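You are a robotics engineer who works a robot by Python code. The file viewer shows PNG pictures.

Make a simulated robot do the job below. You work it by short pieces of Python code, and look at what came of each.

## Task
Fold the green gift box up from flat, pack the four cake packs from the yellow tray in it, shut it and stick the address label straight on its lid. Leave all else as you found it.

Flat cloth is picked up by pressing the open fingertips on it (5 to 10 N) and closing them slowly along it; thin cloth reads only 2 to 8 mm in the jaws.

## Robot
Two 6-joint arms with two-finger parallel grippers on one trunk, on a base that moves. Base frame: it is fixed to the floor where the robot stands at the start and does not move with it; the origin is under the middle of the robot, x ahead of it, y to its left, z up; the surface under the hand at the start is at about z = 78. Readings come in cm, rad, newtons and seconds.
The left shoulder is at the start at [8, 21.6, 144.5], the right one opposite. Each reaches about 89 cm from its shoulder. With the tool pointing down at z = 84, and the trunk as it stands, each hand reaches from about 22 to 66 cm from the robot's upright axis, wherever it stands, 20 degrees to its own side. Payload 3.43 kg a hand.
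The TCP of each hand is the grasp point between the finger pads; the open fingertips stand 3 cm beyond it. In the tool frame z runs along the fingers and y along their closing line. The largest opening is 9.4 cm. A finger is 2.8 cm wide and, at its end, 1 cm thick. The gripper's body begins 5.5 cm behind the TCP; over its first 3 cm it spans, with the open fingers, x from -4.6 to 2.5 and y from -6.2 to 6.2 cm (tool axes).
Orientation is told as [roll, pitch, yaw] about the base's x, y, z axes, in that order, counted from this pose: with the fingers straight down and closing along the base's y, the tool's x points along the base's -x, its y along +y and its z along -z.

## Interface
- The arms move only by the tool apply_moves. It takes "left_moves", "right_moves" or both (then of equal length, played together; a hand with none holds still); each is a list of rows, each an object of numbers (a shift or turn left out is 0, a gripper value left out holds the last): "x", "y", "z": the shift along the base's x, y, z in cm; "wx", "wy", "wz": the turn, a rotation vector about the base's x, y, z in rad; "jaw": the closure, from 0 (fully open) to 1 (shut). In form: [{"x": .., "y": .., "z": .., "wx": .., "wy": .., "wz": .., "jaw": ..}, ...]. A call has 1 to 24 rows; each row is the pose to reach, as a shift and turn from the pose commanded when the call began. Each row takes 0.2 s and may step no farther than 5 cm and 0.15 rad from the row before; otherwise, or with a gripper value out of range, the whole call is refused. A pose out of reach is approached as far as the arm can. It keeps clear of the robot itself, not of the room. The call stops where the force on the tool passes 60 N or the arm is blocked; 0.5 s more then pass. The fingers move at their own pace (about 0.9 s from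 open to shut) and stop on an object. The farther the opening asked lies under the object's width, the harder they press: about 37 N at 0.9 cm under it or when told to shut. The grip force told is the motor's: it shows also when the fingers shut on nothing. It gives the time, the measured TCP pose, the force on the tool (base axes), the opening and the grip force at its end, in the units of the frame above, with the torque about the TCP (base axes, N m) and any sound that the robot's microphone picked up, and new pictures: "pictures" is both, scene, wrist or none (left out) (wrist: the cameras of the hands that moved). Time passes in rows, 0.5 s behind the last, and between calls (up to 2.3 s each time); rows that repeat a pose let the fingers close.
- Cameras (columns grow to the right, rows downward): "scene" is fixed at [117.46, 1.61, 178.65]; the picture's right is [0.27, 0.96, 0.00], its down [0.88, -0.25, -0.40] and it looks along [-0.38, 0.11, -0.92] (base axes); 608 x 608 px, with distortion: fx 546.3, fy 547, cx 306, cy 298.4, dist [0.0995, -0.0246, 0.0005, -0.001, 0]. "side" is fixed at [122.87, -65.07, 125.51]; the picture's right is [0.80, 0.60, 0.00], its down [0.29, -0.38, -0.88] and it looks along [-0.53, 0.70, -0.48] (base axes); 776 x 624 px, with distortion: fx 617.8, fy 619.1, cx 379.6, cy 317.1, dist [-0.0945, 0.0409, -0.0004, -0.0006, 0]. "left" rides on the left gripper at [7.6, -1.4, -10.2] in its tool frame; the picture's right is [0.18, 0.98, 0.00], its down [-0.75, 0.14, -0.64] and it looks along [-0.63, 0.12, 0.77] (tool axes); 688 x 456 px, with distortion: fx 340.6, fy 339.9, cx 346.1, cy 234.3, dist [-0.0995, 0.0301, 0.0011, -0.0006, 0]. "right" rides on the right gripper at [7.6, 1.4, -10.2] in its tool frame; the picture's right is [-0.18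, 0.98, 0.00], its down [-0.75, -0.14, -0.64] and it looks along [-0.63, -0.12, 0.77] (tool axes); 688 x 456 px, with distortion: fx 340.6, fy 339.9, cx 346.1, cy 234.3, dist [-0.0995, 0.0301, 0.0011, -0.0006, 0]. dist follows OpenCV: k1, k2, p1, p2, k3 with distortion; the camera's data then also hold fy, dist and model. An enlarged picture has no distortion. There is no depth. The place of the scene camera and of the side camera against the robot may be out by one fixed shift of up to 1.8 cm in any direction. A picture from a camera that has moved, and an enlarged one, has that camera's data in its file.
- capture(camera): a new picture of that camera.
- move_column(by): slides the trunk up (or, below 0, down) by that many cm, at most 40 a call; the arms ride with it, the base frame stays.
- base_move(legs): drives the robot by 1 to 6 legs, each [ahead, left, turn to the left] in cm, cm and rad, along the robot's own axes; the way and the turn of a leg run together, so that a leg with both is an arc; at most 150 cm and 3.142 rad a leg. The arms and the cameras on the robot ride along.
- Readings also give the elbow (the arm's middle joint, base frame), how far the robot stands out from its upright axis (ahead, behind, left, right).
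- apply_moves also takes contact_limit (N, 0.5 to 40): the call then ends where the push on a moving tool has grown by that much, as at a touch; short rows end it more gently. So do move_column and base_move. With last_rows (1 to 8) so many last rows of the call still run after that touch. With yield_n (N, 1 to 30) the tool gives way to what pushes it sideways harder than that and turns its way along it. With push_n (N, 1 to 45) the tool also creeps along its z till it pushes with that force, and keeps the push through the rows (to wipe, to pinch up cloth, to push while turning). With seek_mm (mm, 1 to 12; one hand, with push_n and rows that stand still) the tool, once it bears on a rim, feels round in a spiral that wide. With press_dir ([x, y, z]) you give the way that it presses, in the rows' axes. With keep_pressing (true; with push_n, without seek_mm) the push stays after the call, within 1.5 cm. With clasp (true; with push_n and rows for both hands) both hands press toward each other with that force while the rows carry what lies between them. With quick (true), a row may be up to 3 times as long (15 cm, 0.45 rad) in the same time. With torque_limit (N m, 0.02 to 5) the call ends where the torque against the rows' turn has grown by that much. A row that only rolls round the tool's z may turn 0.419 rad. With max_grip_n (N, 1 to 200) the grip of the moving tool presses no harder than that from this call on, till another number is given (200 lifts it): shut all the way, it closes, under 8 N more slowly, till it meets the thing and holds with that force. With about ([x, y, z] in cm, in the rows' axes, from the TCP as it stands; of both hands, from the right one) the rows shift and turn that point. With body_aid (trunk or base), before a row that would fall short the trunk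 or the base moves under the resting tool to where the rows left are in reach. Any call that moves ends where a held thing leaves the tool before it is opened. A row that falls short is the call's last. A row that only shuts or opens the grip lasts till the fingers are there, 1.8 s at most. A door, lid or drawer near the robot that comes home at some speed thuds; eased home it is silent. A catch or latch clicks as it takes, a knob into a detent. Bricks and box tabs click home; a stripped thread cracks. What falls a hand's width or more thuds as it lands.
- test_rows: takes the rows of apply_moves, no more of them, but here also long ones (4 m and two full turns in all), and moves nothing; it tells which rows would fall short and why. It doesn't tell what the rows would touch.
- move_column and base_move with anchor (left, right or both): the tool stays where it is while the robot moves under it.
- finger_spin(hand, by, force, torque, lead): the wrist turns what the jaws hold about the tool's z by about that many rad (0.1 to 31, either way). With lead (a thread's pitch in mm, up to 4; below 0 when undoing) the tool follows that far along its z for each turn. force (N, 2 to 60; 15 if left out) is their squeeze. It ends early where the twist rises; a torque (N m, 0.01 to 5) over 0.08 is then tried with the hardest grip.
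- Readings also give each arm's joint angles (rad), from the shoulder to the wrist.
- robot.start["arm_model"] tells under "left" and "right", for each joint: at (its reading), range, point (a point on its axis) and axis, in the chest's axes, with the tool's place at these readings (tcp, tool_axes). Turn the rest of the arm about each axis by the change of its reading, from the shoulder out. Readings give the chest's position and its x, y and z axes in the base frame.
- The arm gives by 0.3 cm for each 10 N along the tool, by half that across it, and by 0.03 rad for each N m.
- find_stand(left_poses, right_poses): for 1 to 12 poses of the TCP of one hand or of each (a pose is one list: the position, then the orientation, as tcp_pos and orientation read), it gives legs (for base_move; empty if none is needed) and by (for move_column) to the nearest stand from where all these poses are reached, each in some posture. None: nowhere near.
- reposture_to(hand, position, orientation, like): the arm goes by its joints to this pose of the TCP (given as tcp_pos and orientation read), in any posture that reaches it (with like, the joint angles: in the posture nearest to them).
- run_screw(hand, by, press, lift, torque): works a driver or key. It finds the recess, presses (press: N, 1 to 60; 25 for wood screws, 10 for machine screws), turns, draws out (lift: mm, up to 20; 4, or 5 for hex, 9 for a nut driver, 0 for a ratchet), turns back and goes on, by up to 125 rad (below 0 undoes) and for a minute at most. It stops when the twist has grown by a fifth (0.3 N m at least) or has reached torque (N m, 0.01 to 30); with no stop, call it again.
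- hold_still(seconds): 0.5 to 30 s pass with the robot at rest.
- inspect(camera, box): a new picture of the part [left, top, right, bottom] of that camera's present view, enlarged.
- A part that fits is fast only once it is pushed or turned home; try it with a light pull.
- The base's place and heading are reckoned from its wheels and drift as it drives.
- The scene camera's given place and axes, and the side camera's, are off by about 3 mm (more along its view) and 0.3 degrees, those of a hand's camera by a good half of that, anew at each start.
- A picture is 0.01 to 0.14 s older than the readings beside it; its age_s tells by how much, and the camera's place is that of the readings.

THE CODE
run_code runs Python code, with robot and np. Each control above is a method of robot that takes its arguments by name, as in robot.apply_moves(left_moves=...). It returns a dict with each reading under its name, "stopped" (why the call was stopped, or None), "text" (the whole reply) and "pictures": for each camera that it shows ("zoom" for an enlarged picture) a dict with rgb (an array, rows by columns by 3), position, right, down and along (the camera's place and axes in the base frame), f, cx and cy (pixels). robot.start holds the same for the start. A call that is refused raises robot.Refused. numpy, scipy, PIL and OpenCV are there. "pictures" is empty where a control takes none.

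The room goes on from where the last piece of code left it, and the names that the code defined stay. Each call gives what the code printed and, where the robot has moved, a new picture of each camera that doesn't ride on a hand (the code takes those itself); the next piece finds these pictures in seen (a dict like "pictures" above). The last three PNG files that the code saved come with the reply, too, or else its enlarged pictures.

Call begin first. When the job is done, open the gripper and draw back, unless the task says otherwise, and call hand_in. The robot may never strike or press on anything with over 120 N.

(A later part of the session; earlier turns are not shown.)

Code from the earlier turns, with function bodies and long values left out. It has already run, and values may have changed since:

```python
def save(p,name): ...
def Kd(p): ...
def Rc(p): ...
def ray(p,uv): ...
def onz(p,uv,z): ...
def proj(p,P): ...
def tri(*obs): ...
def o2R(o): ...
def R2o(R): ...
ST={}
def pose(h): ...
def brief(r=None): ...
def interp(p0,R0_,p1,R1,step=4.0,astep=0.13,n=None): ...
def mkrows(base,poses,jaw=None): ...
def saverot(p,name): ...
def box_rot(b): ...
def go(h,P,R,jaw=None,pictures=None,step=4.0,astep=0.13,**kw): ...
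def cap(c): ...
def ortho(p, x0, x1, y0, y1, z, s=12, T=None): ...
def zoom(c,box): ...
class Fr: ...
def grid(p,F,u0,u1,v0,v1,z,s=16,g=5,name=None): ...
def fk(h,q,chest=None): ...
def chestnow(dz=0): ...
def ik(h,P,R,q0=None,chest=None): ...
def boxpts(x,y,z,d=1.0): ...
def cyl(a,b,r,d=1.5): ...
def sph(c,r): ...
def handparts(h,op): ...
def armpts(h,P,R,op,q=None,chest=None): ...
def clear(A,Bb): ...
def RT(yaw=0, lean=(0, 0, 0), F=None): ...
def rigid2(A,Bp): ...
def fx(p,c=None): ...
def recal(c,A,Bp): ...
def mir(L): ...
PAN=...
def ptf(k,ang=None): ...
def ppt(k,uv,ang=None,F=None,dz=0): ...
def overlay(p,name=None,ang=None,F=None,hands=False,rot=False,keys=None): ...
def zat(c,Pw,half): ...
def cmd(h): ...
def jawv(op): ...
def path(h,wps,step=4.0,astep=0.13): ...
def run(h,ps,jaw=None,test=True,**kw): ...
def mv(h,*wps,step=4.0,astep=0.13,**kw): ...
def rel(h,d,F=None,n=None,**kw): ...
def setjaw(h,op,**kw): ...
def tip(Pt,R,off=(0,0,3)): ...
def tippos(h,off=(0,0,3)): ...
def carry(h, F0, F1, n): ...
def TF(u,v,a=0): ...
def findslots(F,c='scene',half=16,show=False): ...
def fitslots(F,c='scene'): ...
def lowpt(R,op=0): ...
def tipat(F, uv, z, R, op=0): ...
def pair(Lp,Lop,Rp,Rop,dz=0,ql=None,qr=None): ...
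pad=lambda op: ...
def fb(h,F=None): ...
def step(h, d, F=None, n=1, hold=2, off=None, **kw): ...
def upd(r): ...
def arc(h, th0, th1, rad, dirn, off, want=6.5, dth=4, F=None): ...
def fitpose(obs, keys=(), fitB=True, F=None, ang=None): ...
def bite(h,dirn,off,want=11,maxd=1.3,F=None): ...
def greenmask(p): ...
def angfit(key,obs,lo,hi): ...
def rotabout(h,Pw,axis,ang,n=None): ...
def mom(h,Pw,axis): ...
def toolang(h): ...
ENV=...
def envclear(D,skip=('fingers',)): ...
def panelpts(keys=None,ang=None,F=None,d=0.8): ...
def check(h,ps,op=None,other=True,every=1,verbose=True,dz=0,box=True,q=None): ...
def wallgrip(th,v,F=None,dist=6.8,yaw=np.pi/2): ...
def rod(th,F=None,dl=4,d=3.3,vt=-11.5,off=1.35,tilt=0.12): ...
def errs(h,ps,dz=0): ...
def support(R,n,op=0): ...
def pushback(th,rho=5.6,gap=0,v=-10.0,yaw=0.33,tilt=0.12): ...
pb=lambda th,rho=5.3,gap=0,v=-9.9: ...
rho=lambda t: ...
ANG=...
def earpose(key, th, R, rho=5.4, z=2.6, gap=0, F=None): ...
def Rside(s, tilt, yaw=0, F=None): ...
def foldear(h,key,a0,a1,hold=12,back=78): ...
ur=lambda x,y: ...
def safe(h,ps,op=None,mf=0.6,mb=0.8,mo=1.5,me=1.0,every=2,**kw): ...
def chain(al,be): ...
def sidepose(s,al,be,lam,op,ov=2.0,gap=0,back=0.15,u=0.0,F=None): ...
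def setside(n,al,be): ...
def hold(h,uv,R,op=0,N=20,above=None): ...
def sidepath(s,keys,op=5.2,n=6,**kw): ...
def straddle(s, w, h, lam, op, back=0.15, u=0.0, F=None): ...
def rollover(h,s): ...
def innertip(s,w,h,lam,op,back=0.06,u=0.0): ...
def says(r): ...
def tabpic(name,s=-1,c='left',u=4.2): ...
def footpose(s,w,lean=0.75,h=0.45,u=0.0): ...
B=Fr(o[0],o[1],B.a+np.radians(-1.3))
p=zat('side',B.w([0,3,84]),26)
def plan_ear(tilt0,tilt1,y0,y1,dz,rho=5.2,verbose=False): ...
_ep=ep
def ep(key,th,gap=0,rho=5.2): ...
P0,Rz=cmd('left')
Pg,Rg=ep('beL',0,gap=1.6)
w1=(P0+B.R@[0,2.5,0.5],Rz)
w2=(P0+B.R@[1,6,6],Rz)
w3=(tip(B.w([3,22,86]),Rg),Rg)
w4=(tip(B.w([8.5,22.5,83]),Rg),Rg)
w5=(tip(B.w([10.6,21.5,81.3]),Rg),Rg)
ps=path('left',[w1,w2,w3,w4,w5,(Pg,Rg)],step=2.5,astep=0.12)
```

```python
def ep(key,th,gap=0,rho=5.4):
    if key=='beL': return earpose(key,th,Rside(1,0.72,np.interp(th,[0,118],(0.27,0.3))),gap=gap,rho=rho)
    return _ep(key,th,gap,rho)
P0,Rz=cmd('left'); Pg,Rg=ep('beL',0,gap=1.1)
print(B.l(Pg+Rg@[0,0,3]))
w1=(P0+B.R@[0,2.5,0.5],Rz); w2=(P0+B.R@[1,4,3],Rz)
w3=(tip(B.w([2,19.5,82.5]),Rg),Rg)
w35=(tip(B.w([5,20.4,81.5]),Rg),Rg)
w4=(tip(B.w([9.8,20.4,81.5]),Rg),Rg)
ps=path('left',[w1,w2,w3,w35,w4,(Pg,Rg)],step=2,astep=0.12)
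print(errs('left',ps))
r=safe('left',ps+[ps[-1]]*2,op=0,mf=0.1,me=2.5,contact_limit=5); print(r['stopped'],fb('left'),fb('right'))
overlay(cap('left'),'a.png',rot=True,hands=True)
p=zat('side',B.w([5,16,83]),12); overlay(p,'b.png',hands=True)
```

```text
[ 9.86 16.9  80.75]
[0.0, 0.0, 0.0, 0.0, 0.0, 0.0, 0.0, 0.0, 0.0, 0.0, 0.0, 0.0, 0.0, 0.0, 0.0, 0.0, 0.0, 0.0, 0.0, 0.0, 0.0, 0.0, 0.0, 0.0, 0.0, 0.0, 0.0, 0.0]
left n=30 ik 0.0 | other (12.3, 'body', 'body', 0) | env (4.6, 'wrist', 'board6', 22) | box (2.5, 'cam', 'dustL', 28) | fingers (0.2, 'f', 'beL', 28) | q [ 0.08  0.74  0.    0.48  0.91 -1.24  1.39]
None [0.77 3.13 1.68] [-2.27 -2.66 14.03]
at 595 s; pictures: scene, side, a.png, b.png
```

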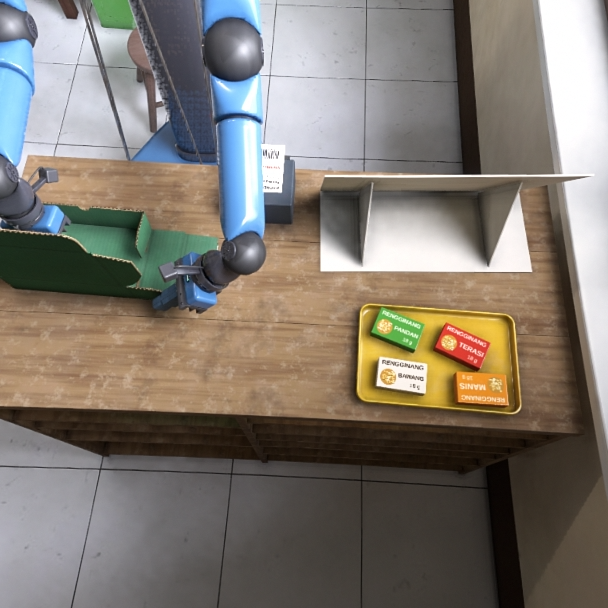

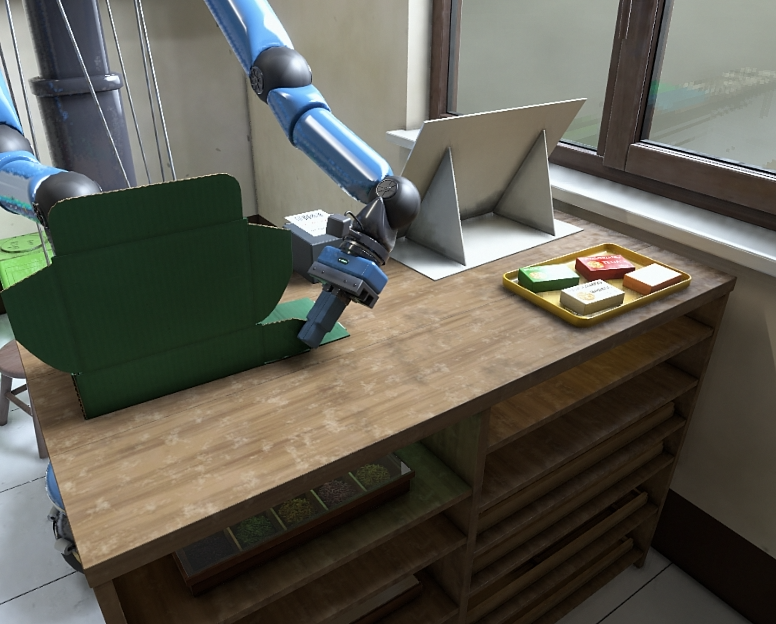

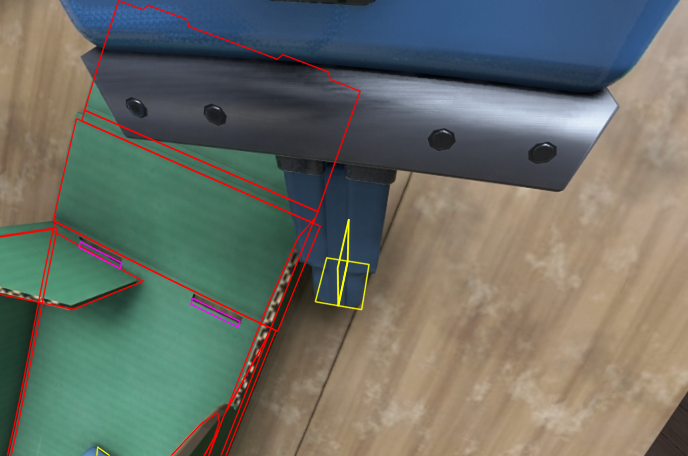

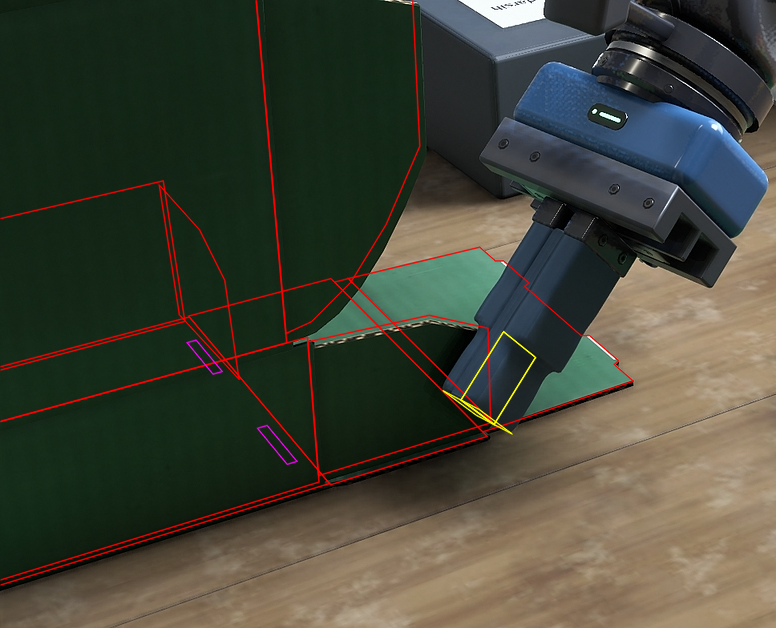

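```python
step('left',[0.2,0.6,0.1])
def ep(key,th,gap=0,rho=None):
    if key=='beL': return earpose(key,th,Rside(1,0.72,np.interp(th,[0,118],(0.27,0.3))),gap=gap,rho=rho or np.interp(th,[0,30,118],(6.0,5.6,5.2)))
    return _ep(key,th,gap,rho or 5.2)
ps=[ep('beL',t) for t in np.linspace(0,118,20)]
kk=[k for k in PAN if k!='beL']; BP=panelpts(kk); q=None
for t,(P,R) in zip(np.linspace(0,118,20),ps):
    q,e=ik('left',P,R,q); A=armpts('left',P,R,0,q)
    if int(t)%3==0 or t>100: print(int(t),round(e,1),clear(A,BP),envclear(A))
```

```text
step [10.16 17.51 80.87] F [0.14 0.21 0.09]  
0 0.0 (1.8, 'fingers', 'topL') (5.7, 'body', 'table')
6 0.0 (1.7, 'fingers', 'outL') (5.7, 'body', 'table')
12 0.0 (1.7, 'fingers', 'outL') (5.7, 'body', 'table')
18 0.0 (1.7, 'fingers', 'outL') (5.7, 'body', 'table')
24 0.0 (1.7, 'fingers', 'outL') (5.7, 'body', 'table')
93 0.0 (1.7, 'fingers', 'outL') (5.6, 'fore', 'printer')
99 0.0 (1.5, 'fingers', 'feL') (5.6, 'fore', 'printer')
105 0.0 (1.2, 'fingers', 'feL') (5.6, 'fore', 'printer')
111 0.0 (1.1, 'fingers', 'feL') (5.6, 'fore', 'printer')
118 0.0 (1.1, 'fingers', 'feL') (5.7, 'fore', 'printer')
at 596 s; pictures: scene, side
```

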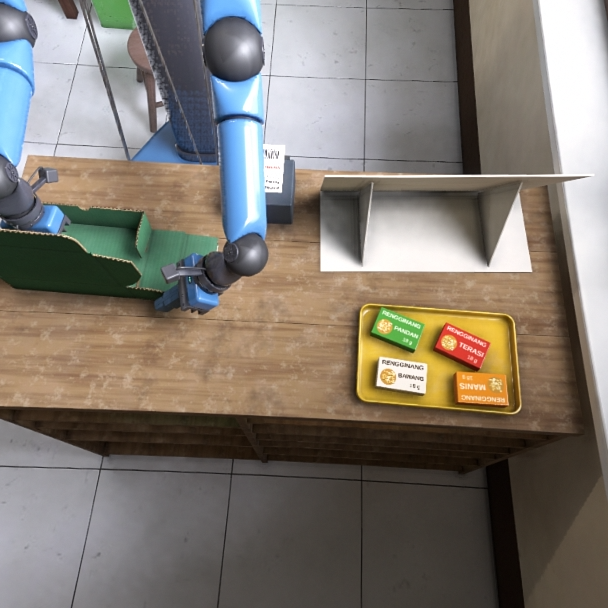

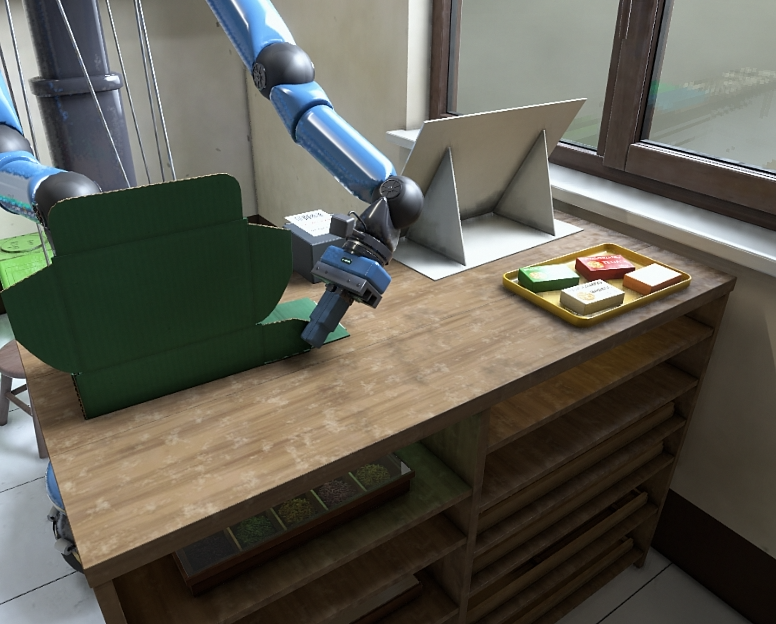

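```python
q=None; m_=[]
for t,(P,R) in zip(np.linspace(0,118,20),ps):
    q,e=ik('left',P,R,q); A=armpts('left',P,R,0,q); A.pop('fingers'); m_.append(clear(A,BP))
print(m_)
if min(m_)[0]>0.8:
    r=foldear('left','beL',0,118); print(r['stopped'],fb('right'))
```

```text
[(3.2, 'cam', 'dustL'), (3.4, 'cam', 'dustL'), (3.6, 'cam', 'dustL'), (3.6, 'cam', 'dustL'), (3.6, 'cam', 'dustL'), (3.5, 'cam', 'dustL'), (3.4, 'cam', 'dustL'), (3.3, 'cam', 'dustL'), (3.3, 'cam', 'dustL'), (3.2, 'cam', 'dustL'), (3.3, 'cam', 'dustL'), (3.3, 'cam', 'dustL'), (3.4, 'cam', 'dustL'), (3.6, 'cam', 'dustL'), (3.8, 'cam', 'dustL'), (3.9, 'cam', 'dustL'), (3.7, 'body', 'dustL'), (3.2, 'body', 'dustL'), (2.8, 'body', 'dustL'), (2.5, 'body', 'dustL')]
[0.85 0.43 0.54] None
[-0.08  0.73 -0.82] None
[-0.1   0.66  0.41]
[-0.19 -0.06 -0.21]
None [-1.31 -1.01 14.61]
at 616 s; pictures: scene, side, h0.png, h1.png
```

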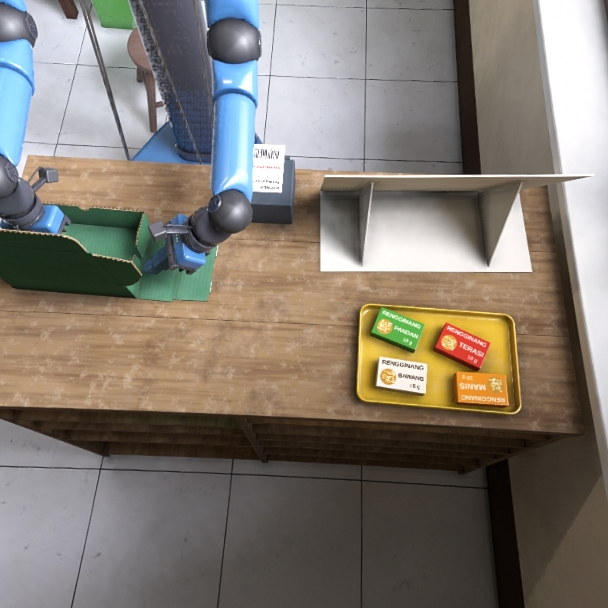

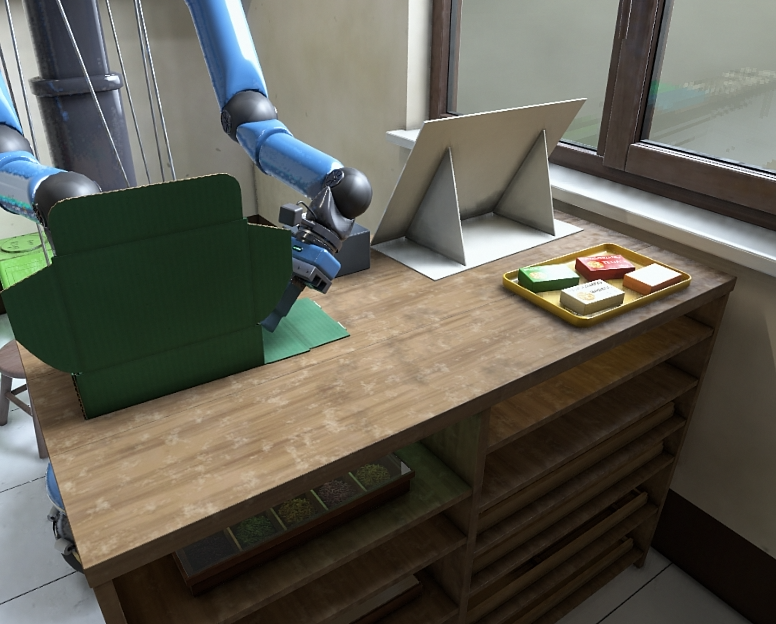

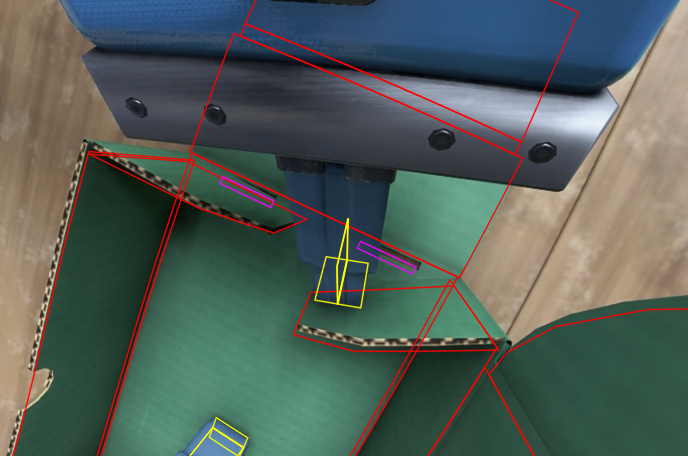

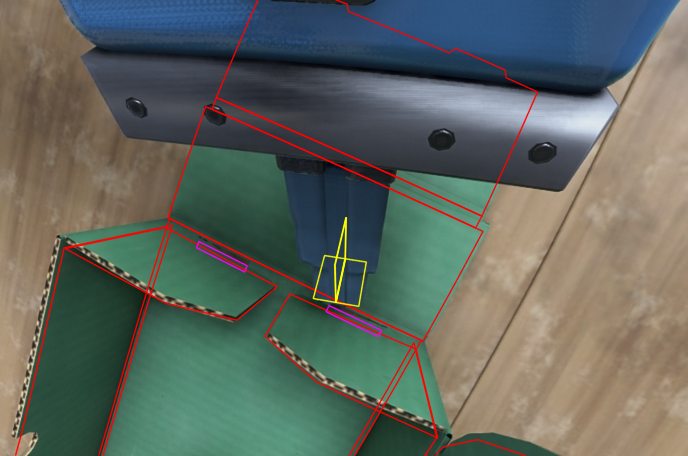

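```python
ANG['beL']=90; ANG['feL']=90
Rl=RT(0,(-0.07,0,0),B); op=7.0
P0,Rz=cmd('left')
Pt=tip(B.w([0,26.2,80.0]),Rl,pad(op))
w1=(P0+B.R@[-1,4,1],Rz)
ps=path('left',[w1,(Pt+[0,0,3],Rl)],step=2,astep=0.12)
r=safe('left',ps,op=0,me=2.5); 
setjaw('left',op)
r=safe('left',path('left',[(Pt,Rl)],step=2),op=op,me=2.5)
r=upd(robot.apply_moves(right_moves=[{}]*8,push_n=22,press_dir=[0,0,-1],keep_pressing=True)); print(fb('right'),B.l(tippos('right')))
print(B.l(tippos('left',pad(op))),ST['left_opening'])
pL=cap('left'); overlay(pL,'a.png',rot=True,hands=True)
p=zat('side',B.w([0,20,80]),12); overlay(p,'b.png',hands=True)
pR=cap('right'); overlay(pR,'c.png',rot=True,hands=True)
```

```text
left n=20 ik 0.0 | other (14.9, 'fingers', 'body', 0) | env (4.3, 'body', 'printer', 2) | box (4.3, 'cam', 'dustL', 0) | fingers (2.0, 'f', 'outL', 0) | q [-0.1   0.42  0.    1.36  0.07 -1.79  0.06]
left n=2 ik 0.0 | other (17.7, 'body', 'body', 1) | env (5.7, 'cam', 'printer', 1) | box (5.8, 'body', 'dustL', 1) | fingers (2.1, 'f', 'inL', 1) | q [-0.1   0.42  0.    1.28  0.07 -1.69  0.05]
[-2.19 -1.45 21.2 ] [ 0.32 -3.56 78.43]
[-0.17 26.46 79.98] 7.03
at 624 s; pictures: scene, side, a.png, b.png, c.png
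```

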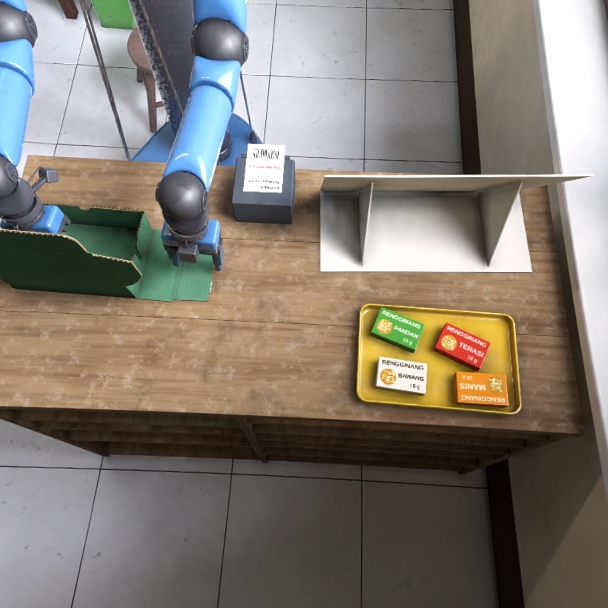

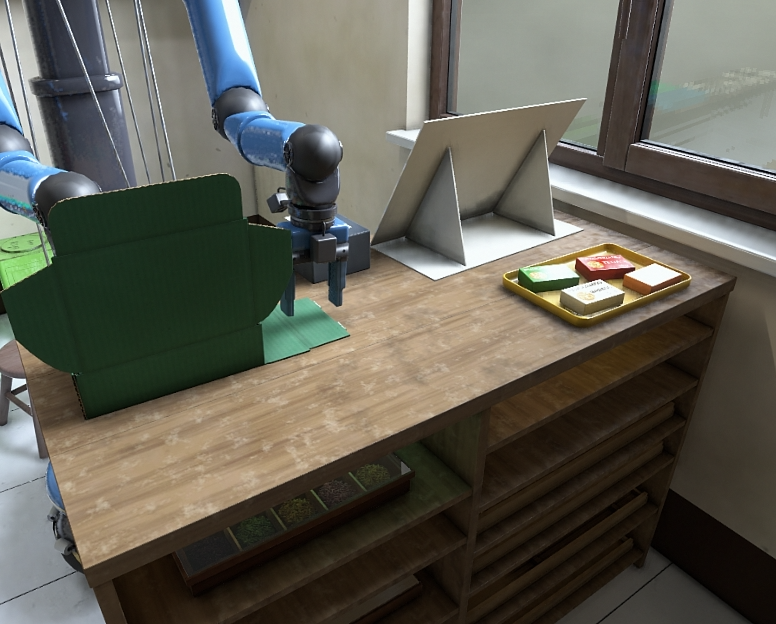

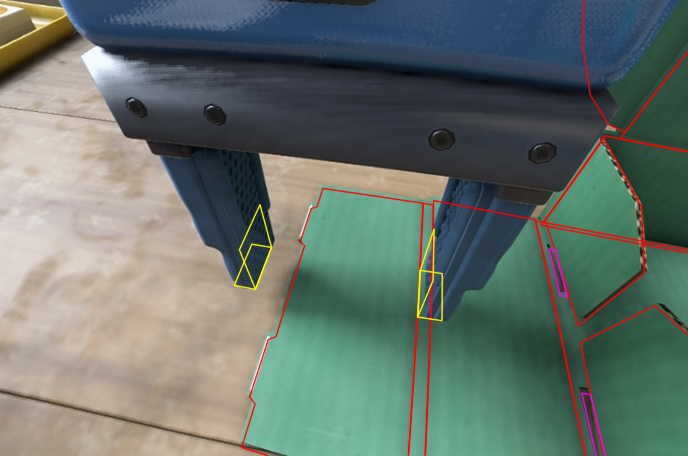

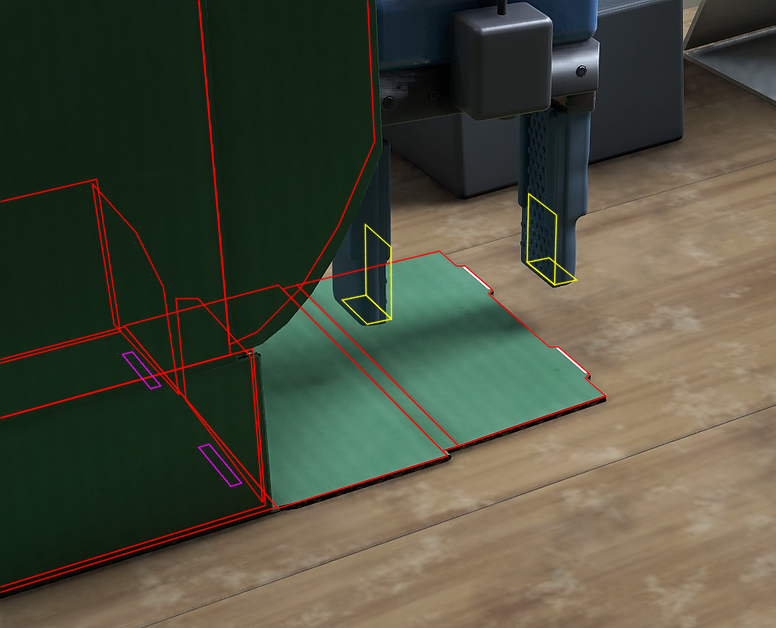

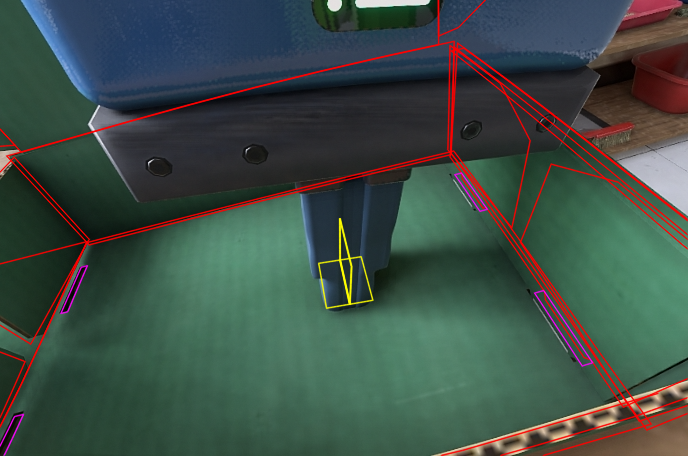

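```python
off=pad(7.03)
mv('left',(tip(B.w([0,26.0,78.7]),Rl,off),Rl),step=1)
r=rel('left',[0,0,-1.0],n=10,contact_limit=1.5); print(r['stopped'],B.l(tippos('left',off)),fb('left'))
step('left',[0,0,0.0],off=off)
ok=bite('left',[0,-1,0],off,10,maxd=1.4); print(ok,fb('right'))
```

```text
stopped in row 8 (left hand): the force on the tool changed by as much as was asked; the commanded pose now lies on the row's line, as far along as the tool got [ 0.1  25.77 77.95] [ 0.41  0.05 -0.3 ]
step [ 0.1  25.75 77.94] F [-0.26  0.1  -0.04]  
step [ 0.24 25.8  78.13] F [ 0.36 -0.1   0.2 ]  
step [ 0.27 25.77 78.12] F [-0.81  0.76  1.71]  
step [ 0.28 25.53 78.15] F [-1.38  1.28  2.15]  
step [ 0.32 25.51 78.07] F [0.08 2.22 2.66]  
step [ 0.32 25.46 77.95] F [0.58 3.29 2.47]  
step [ 0.31 25.44 77.96] F [1.27 4.79 1.31]  
step [ 0.31 25.44 77.96] F [1.69 4.09 0.86]  
step [ 0.29 25.4  77.95] F [3.75 7.07 0.05]  
step [ 0.21 25.32 77.97] F [3.77 9.6  0.17]  
step [ 0.21 25.29 77.97] F [ 3.01 11.56  0.45]  
True [-2.42 -4.22 21.86]
at 635 s; pictures: scene, side
```

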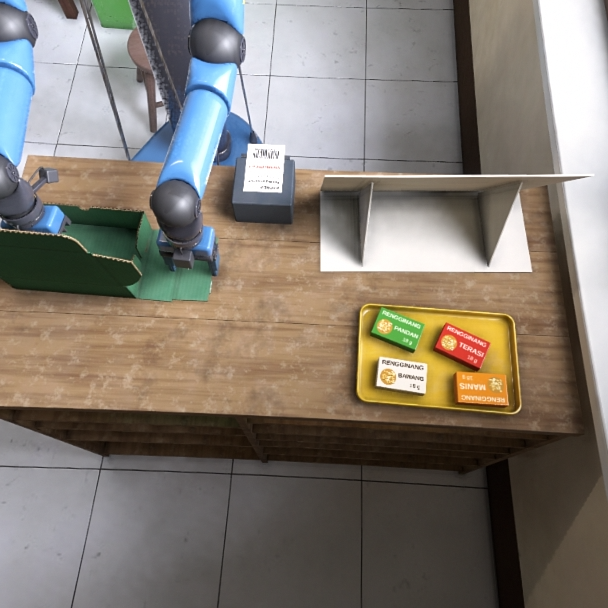

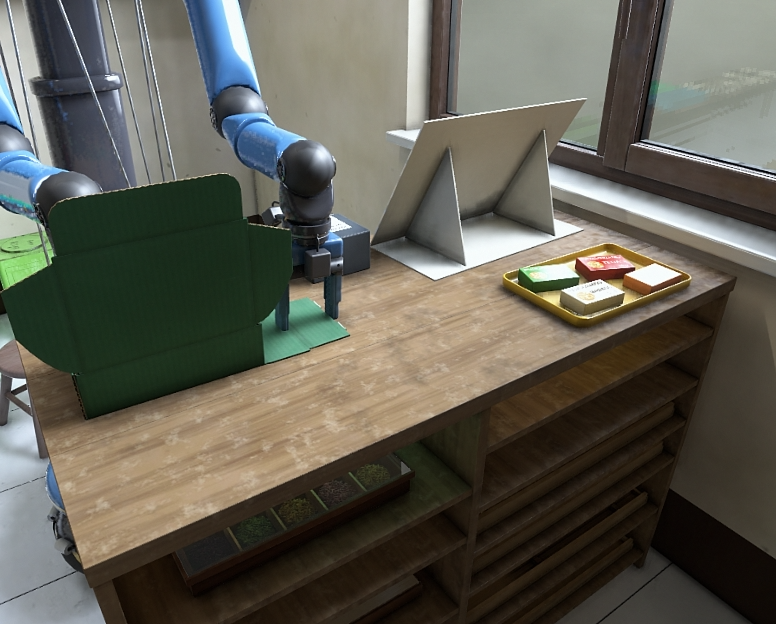

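```python
th=arc('left',0,28,13.5,[0,-1,0],off,want=7.5,dth=4); print(th,fb('right'))
p=zat('side',B.w([0,19,82]),11); save(p,'b.png')
```

```text
th 0 radial 11.6 tang -0.5 step [ 0.28 25.28 79.1 ] F [ 3.   10.82  0.44]  
th 4 radial 10.8 tang 0.3 step [ 0.27 25.11 80.02] F [2.51 9.12 1.73]  
th 8 radial 9.3 tang -0.4 step [ 0.3  24.76 80.92] F [1.14 6.62 0.93]  
th 12 radial 6.7 tang 0.5 step [ 0.18 24.3  81.75] F [0.09 0.58 0.06]  
th 16 radial 0.6 tang 0.1 lost
16.0 [-2.43 -1.6  21.82]
at 639 s; pictures: scene, side, b.png
```

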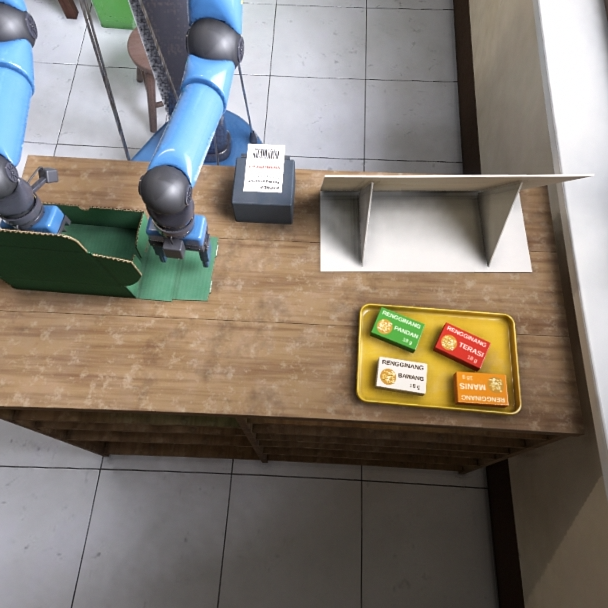

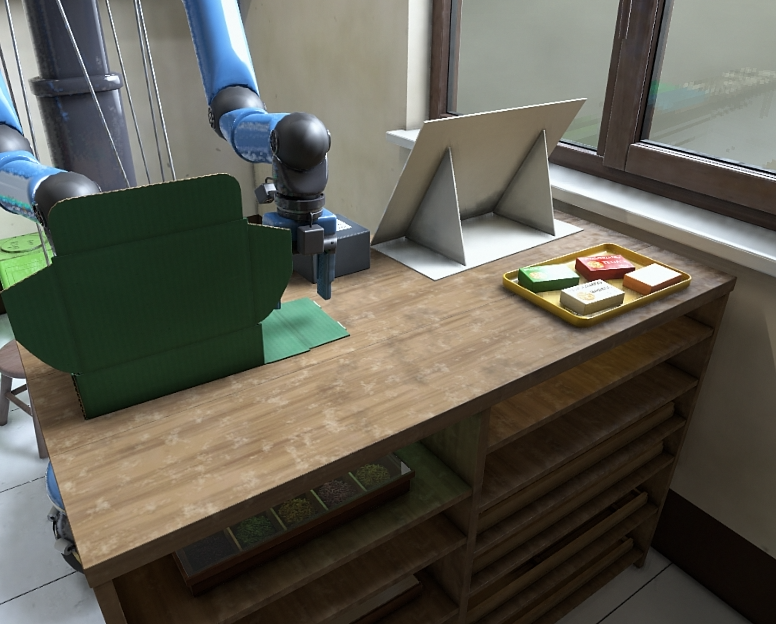

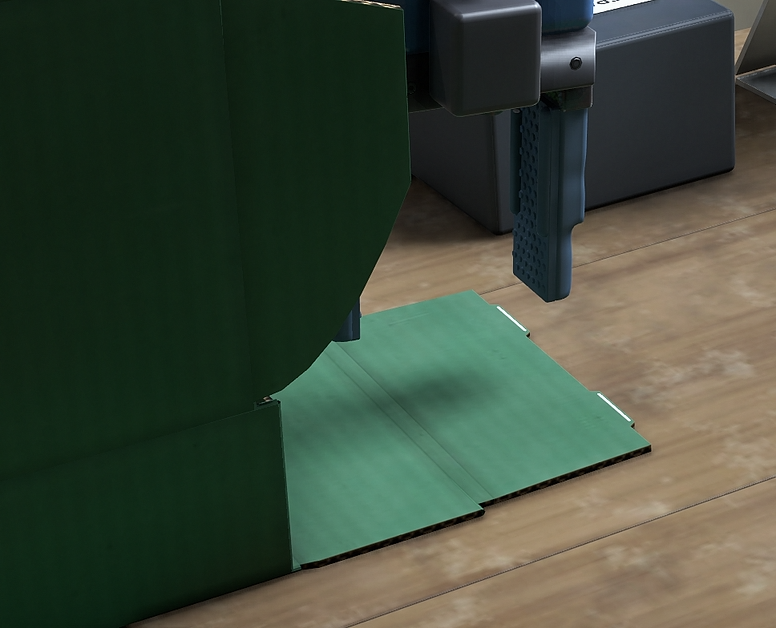

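```python
def stepr(h,d,rv,off,n=2,hold=2,F=None,**kw):
    F=F or B; d=F.R@np.array(d,float); rv=F.R@np.array(rv,float); ab=pose(h)[1]@np.array(off,float)
    rows=[dict(x=d[0]*i/n,y=d[1]*i/n,z=d[2]*i/n,wx=rv[0]*i/n,wy=rv[1]*i/n,wz=rv[2]*i/n) for i in range(1,n+1)]; rows+=[rows[-1]]*hold
    r=upd(robot.apply_moves(**{h+'_moves':rows},about=[float(x) for x in ab],**kw))
    print('stepr',F.l(tippos(h,off)),'F',fb(h,F),r['stopped'] or '',[l for l in r['text'].split('\n') if 'heard' in l] or '')
    return r
mv('left',(tip(B.w([0,26.3,81]),Rl,off),Rl),(tip(B.w([0,26.0,78.7]),Rl,off),Rl),step=1)
r=rel('left',[0,0,-1.0],n=10,contact_limit=1.5); print(B.l(tippos('left',off)),fb('left'))
ok=bite('left',[0,-1,0],off,8.5,maxd=1.4); print(ok,fb('right'))
stepr('left',[0,-0.03,0.5],[-0.07,0,0],off)
stepr('left',[0,-0.05,0.45],[-0.14,0,0],off)
stepr('left',[0,-0.08,0.35],[-0.14,0,0],off)
stepr('left',[0,-0.1,0.25],[-0.14,0,0],off)
p=zat('side',B.w([0,22,81]),8); save(p,'b.png')
```

```text
[ 0.02 26.08 78.01] [-0.24 -0.2   0.8 ]
step [ 0.01 25.97 78.  ] F [ 0.37  0.22 -0.19]  
step [ 0.09 25.87 78.02] F [0.02 0.28 0.01]  
step [ 0.09 25.87 78.03] F [-0.11 -0.03 -0.29]  
step [ 0.08 25.82 78.  ] F [0.6  0.9  1.48]  
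step [ 0.14 25.75 77.99] F [0.96 2.55 2.3 ]  
step [ 0.02 25.46 77.93] F [-0.84  1.1   1.75]  
step [ 0.08 25.41 78.11] F [-0.35  0.43  1.28]  
step [ 0.11 25.38 78.11] F [1.3  1.69 1.88]  
step [ 0.09 25.43 78.16] F [1.11 3.74 2.46]  
step [ 0.08 25.41 78.16] F [1.42 4.49 0.45]  
step [ 0.08 25.39 78.15] F [1.18 6.38 2.43]  
step [ 0.05 25.27 78.05] F [0.98 8.67 2.4 ]  
step [ 0.04 25.25 78.05] F [ 1.79 11.17  3.07]  
True [-2.29 -4.26 21.98]
stepr [-0.07 25.21 78.5 ] F [ 2.22 11.95  0.22]  
stepr [ 0.03 25.21 79.18] F [ 0.4  11.3   0.66]  
stepr [ 0.01 25.13 79.43] F [ 0.24 10.03  1.44]  
stepr [ 0.13 24.97 79.74] F [-0.53 11.97  1.69]
at 656 s; pictures: scene, side, b.png
```

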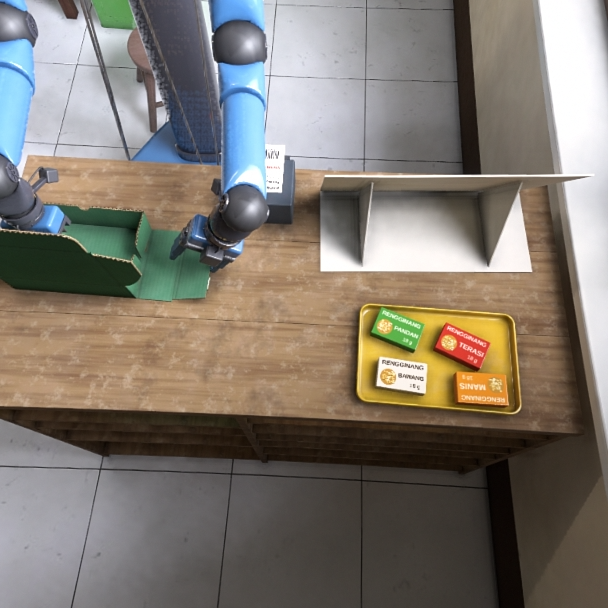

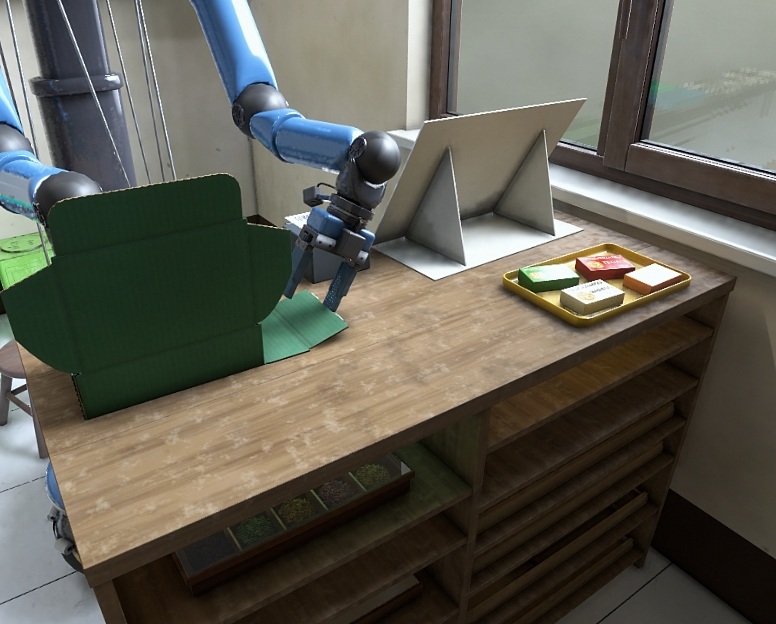

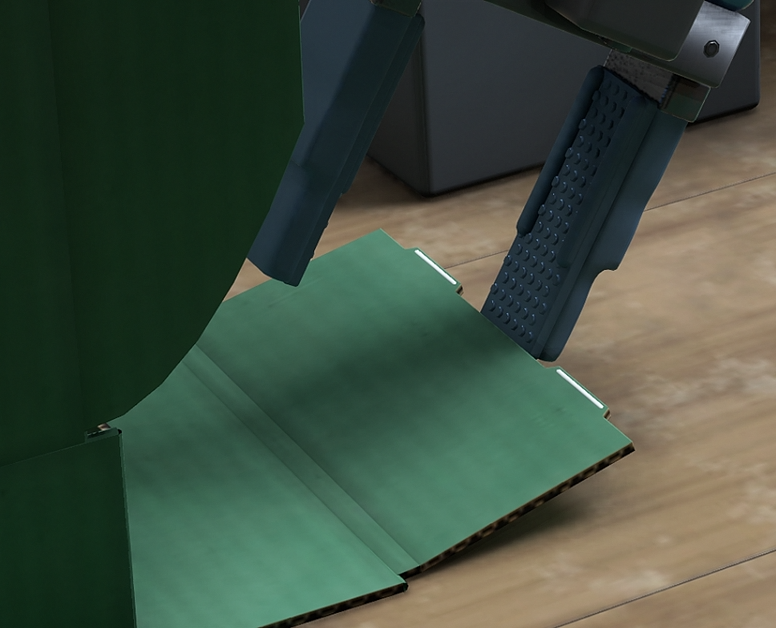

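```python
stepr('left',[0,-0.08,0.1],[-0.12,0,0],off)
for i in range(4):
    stepr('left',[0,-0.15,0.12],[0,0,0],off)
    if fb('left')[1]>17: break
print(fb('right'))
p=zat('side',B.w([0,22,81]),8); save(p,'b.png')
```

```text
stepr [ 0.04 25.09 79.89] F [-1.17 11.75  1.78]  
stepr [ 0.09 24.94 79.93] F [ 0.52 13.83  2.52]  
stepr [ 0.13 24.95 80.19] F [-0.17 15.36  3.14]  
stepr [ 0.07 24.95 80.32] F [ 0.98 17.15  4.7 ]  
[-2.09 -5.67 21.53]
at 659 s; pictures: scene, side, b.png
```

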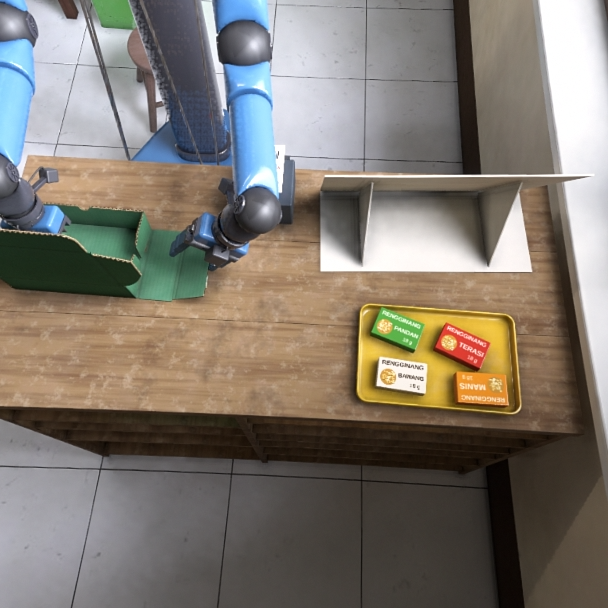

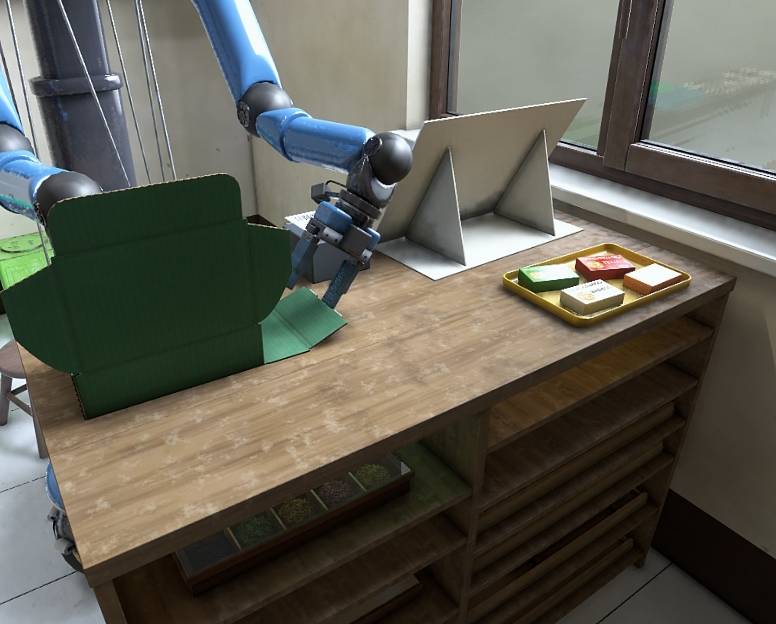

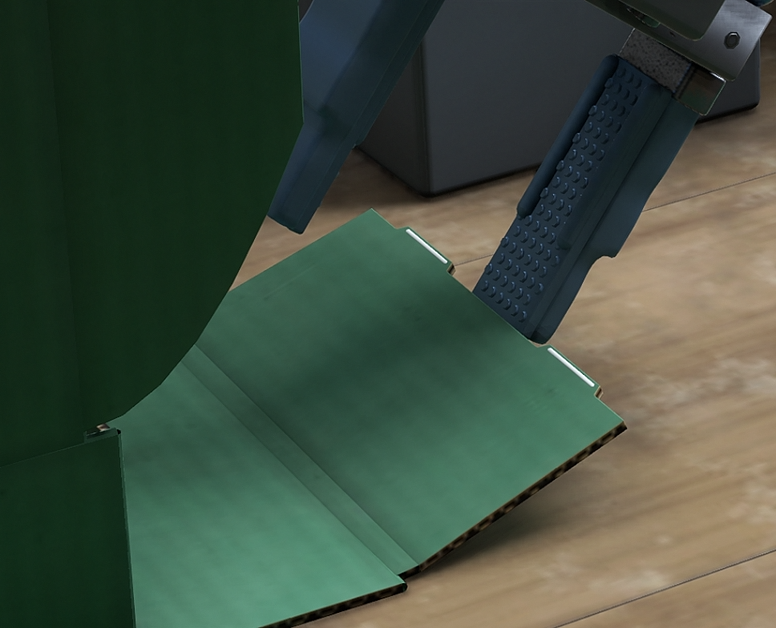

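```python
def arc2(h,th0,th1,rad,dirn,off,want,dth,rv):
    dirn=np.array(dirn,float); th=np.radians(th0); Z=np.array([0,0,1.])
    while th<np.radians(th1)-1e-6:
        t2=min(th+np.radians(dth),np.radians(th1))
        inn=dirn*np.cos(th)-Z*np.sin(th); tan=dirn*np.sin(th)+Z*np.cos(th)
        f=-fb(h); fr=f@inn
        d=rad*(dirn*(np.cos(th)-np.cos(t2))+Z*(np.sin(t2)-np.sin(th)))+inn*np.clip((want-fr)*0.015,-0.06,0.12)
        print(f'th {np.degrees(th):.0f} radial {fr:.1f} tang {f@tan:.1f}',end=' ')
        if fr<1.5: print('lost'); return np.degrees(th)
        stepr(h,d,rv,off); th=t2
    return np.degrees(th)
th=arc2('left',20,56,6.6,[0,-1,0],off,15,6,[0.04,0,0]); print(th,fb('right'))
p=zat('side',B.w([0,20,82]),8); save(p,'b.png')
```

```text
th 20 radial 17.7 tang 1.4 stepr [ 0.15 24.58 80.95] F [ 0.68 15.95  5.94]  
th 26 radial 16.9 tang 1.7 stepr [ 0.1  24.18 81.66] F [ 0.38 15.09  7.06]  
th 32 radial 16.5 tang 2.0 stepr [ 0.21 23.91 82.35] F [ 1.67 12.66  7.84]  
th 38 radial 14.8 tang 1.6 stepr [ 0.16 23.27 82.75] F [ 2.07 11.57  8.4 ]  
th 44 radial 14.2 tang 2.0 stepr [ 0.14 22.73 83.34] F [ 2.11 10.14 10.62]  
th 50 radial 14.7 tang 0.9 stepr [ 0.06 21.97 83.72] F [ 2.29  8.65 10.93]  
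56.0 [-0.55 -4.77 20.15]
at 665 s; pictures: scene, side, b.png
```

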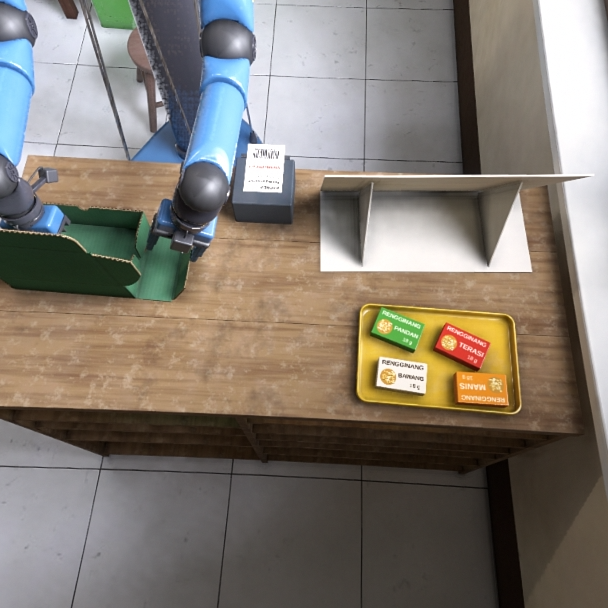

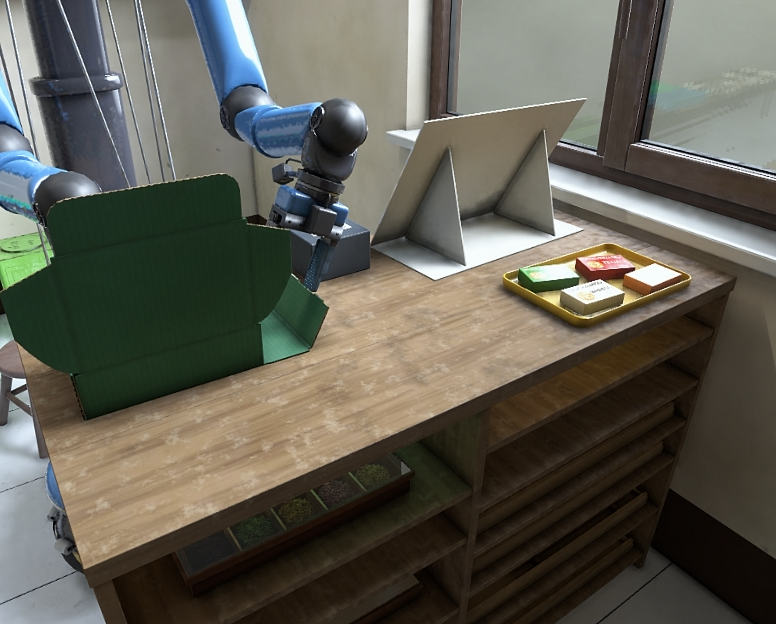

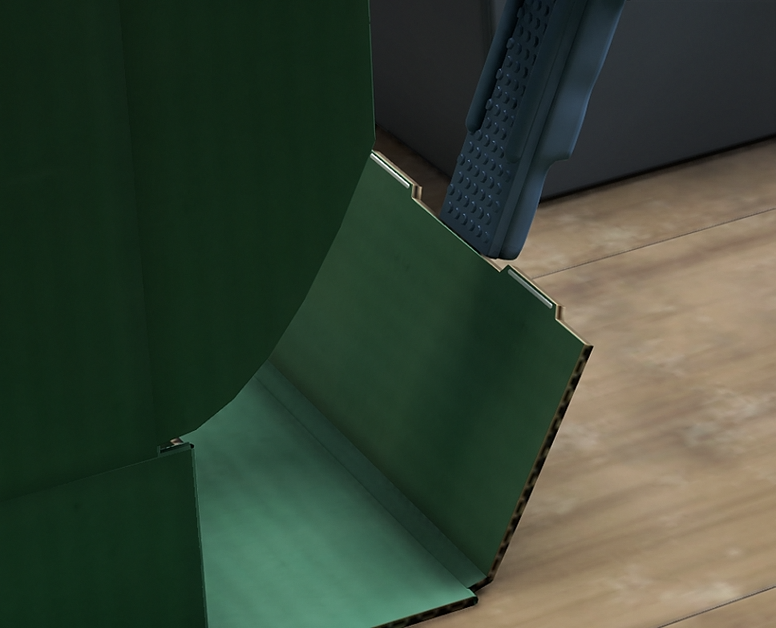

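```python
th=arc2('left',59,86,6.5,[0,-1,0],off,13,6.75,[0.04,0,0]); print(th,fb('right'))
upd(robot.hold_still(seconds=10)); print(fb('left'))
# back along the arc while easing the pressure
H=np.array([18.7,78.2]); 
tp=B.l(tippos('left',off)); a0=np.degrees(np.arctan2(tp[2]-H[1],tp[1]-H[0])); r0=np.hypot(tp[2]-H[1],tp[1]-H[0]); print(a0,r0)
Rn=pose('left')[1]
ps=[(tip(B.w([0,H[0]+r*np.cos(np.radians(a)),H[1]+r*np.sin(np.radians(a))]),Rn,off),Rn) for a,r in zip(np.linspace(a0-5,40,8),np.linspace(r0-0.15,r0+0.25,8))]
ps+=[(ps[-1][0]+B.R@[0,0.5,0.5],Rn),(ps[-1][0]+B.R@[0,1.5,1.5],Rn)]
r=run('left',ps+[ps[-1]]*3); print(fb('left'))
p=zat('side',B.w([0,20,82]),8); save(p,'b.png'); pS=p
pL=cap('left'); overlay(pL,'a.png',rot=True,hands=True)
```

```text
th 59 radial 13.8 tang 1.8 stepr [ 0.12 21.19 84.19] F [0.26 5.89 9.65]  
th 66 radial 11.2 tang 1.4 stepr [-0.09 20.41 84.42] F [ 1.8   4.54 10.24]  
th 72 radial 11.1 tang 1.3 stepr [ 0.04 19.6  84.45] F [3.07 3.05 9.38]  
th 79 radial 9.8 tang 1.2 stepr [ 0.16 18.67 84.61] F [0.8  1.84 9.79]  
86.0 [-1.68 -3.72 22.34]
[0.68 0.98 9.32]
90.2476563789977 6.328101814951324
[-0.63 -0.01  0.44]
at 681 s; pictures: scene, side, b.png, a.png
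```

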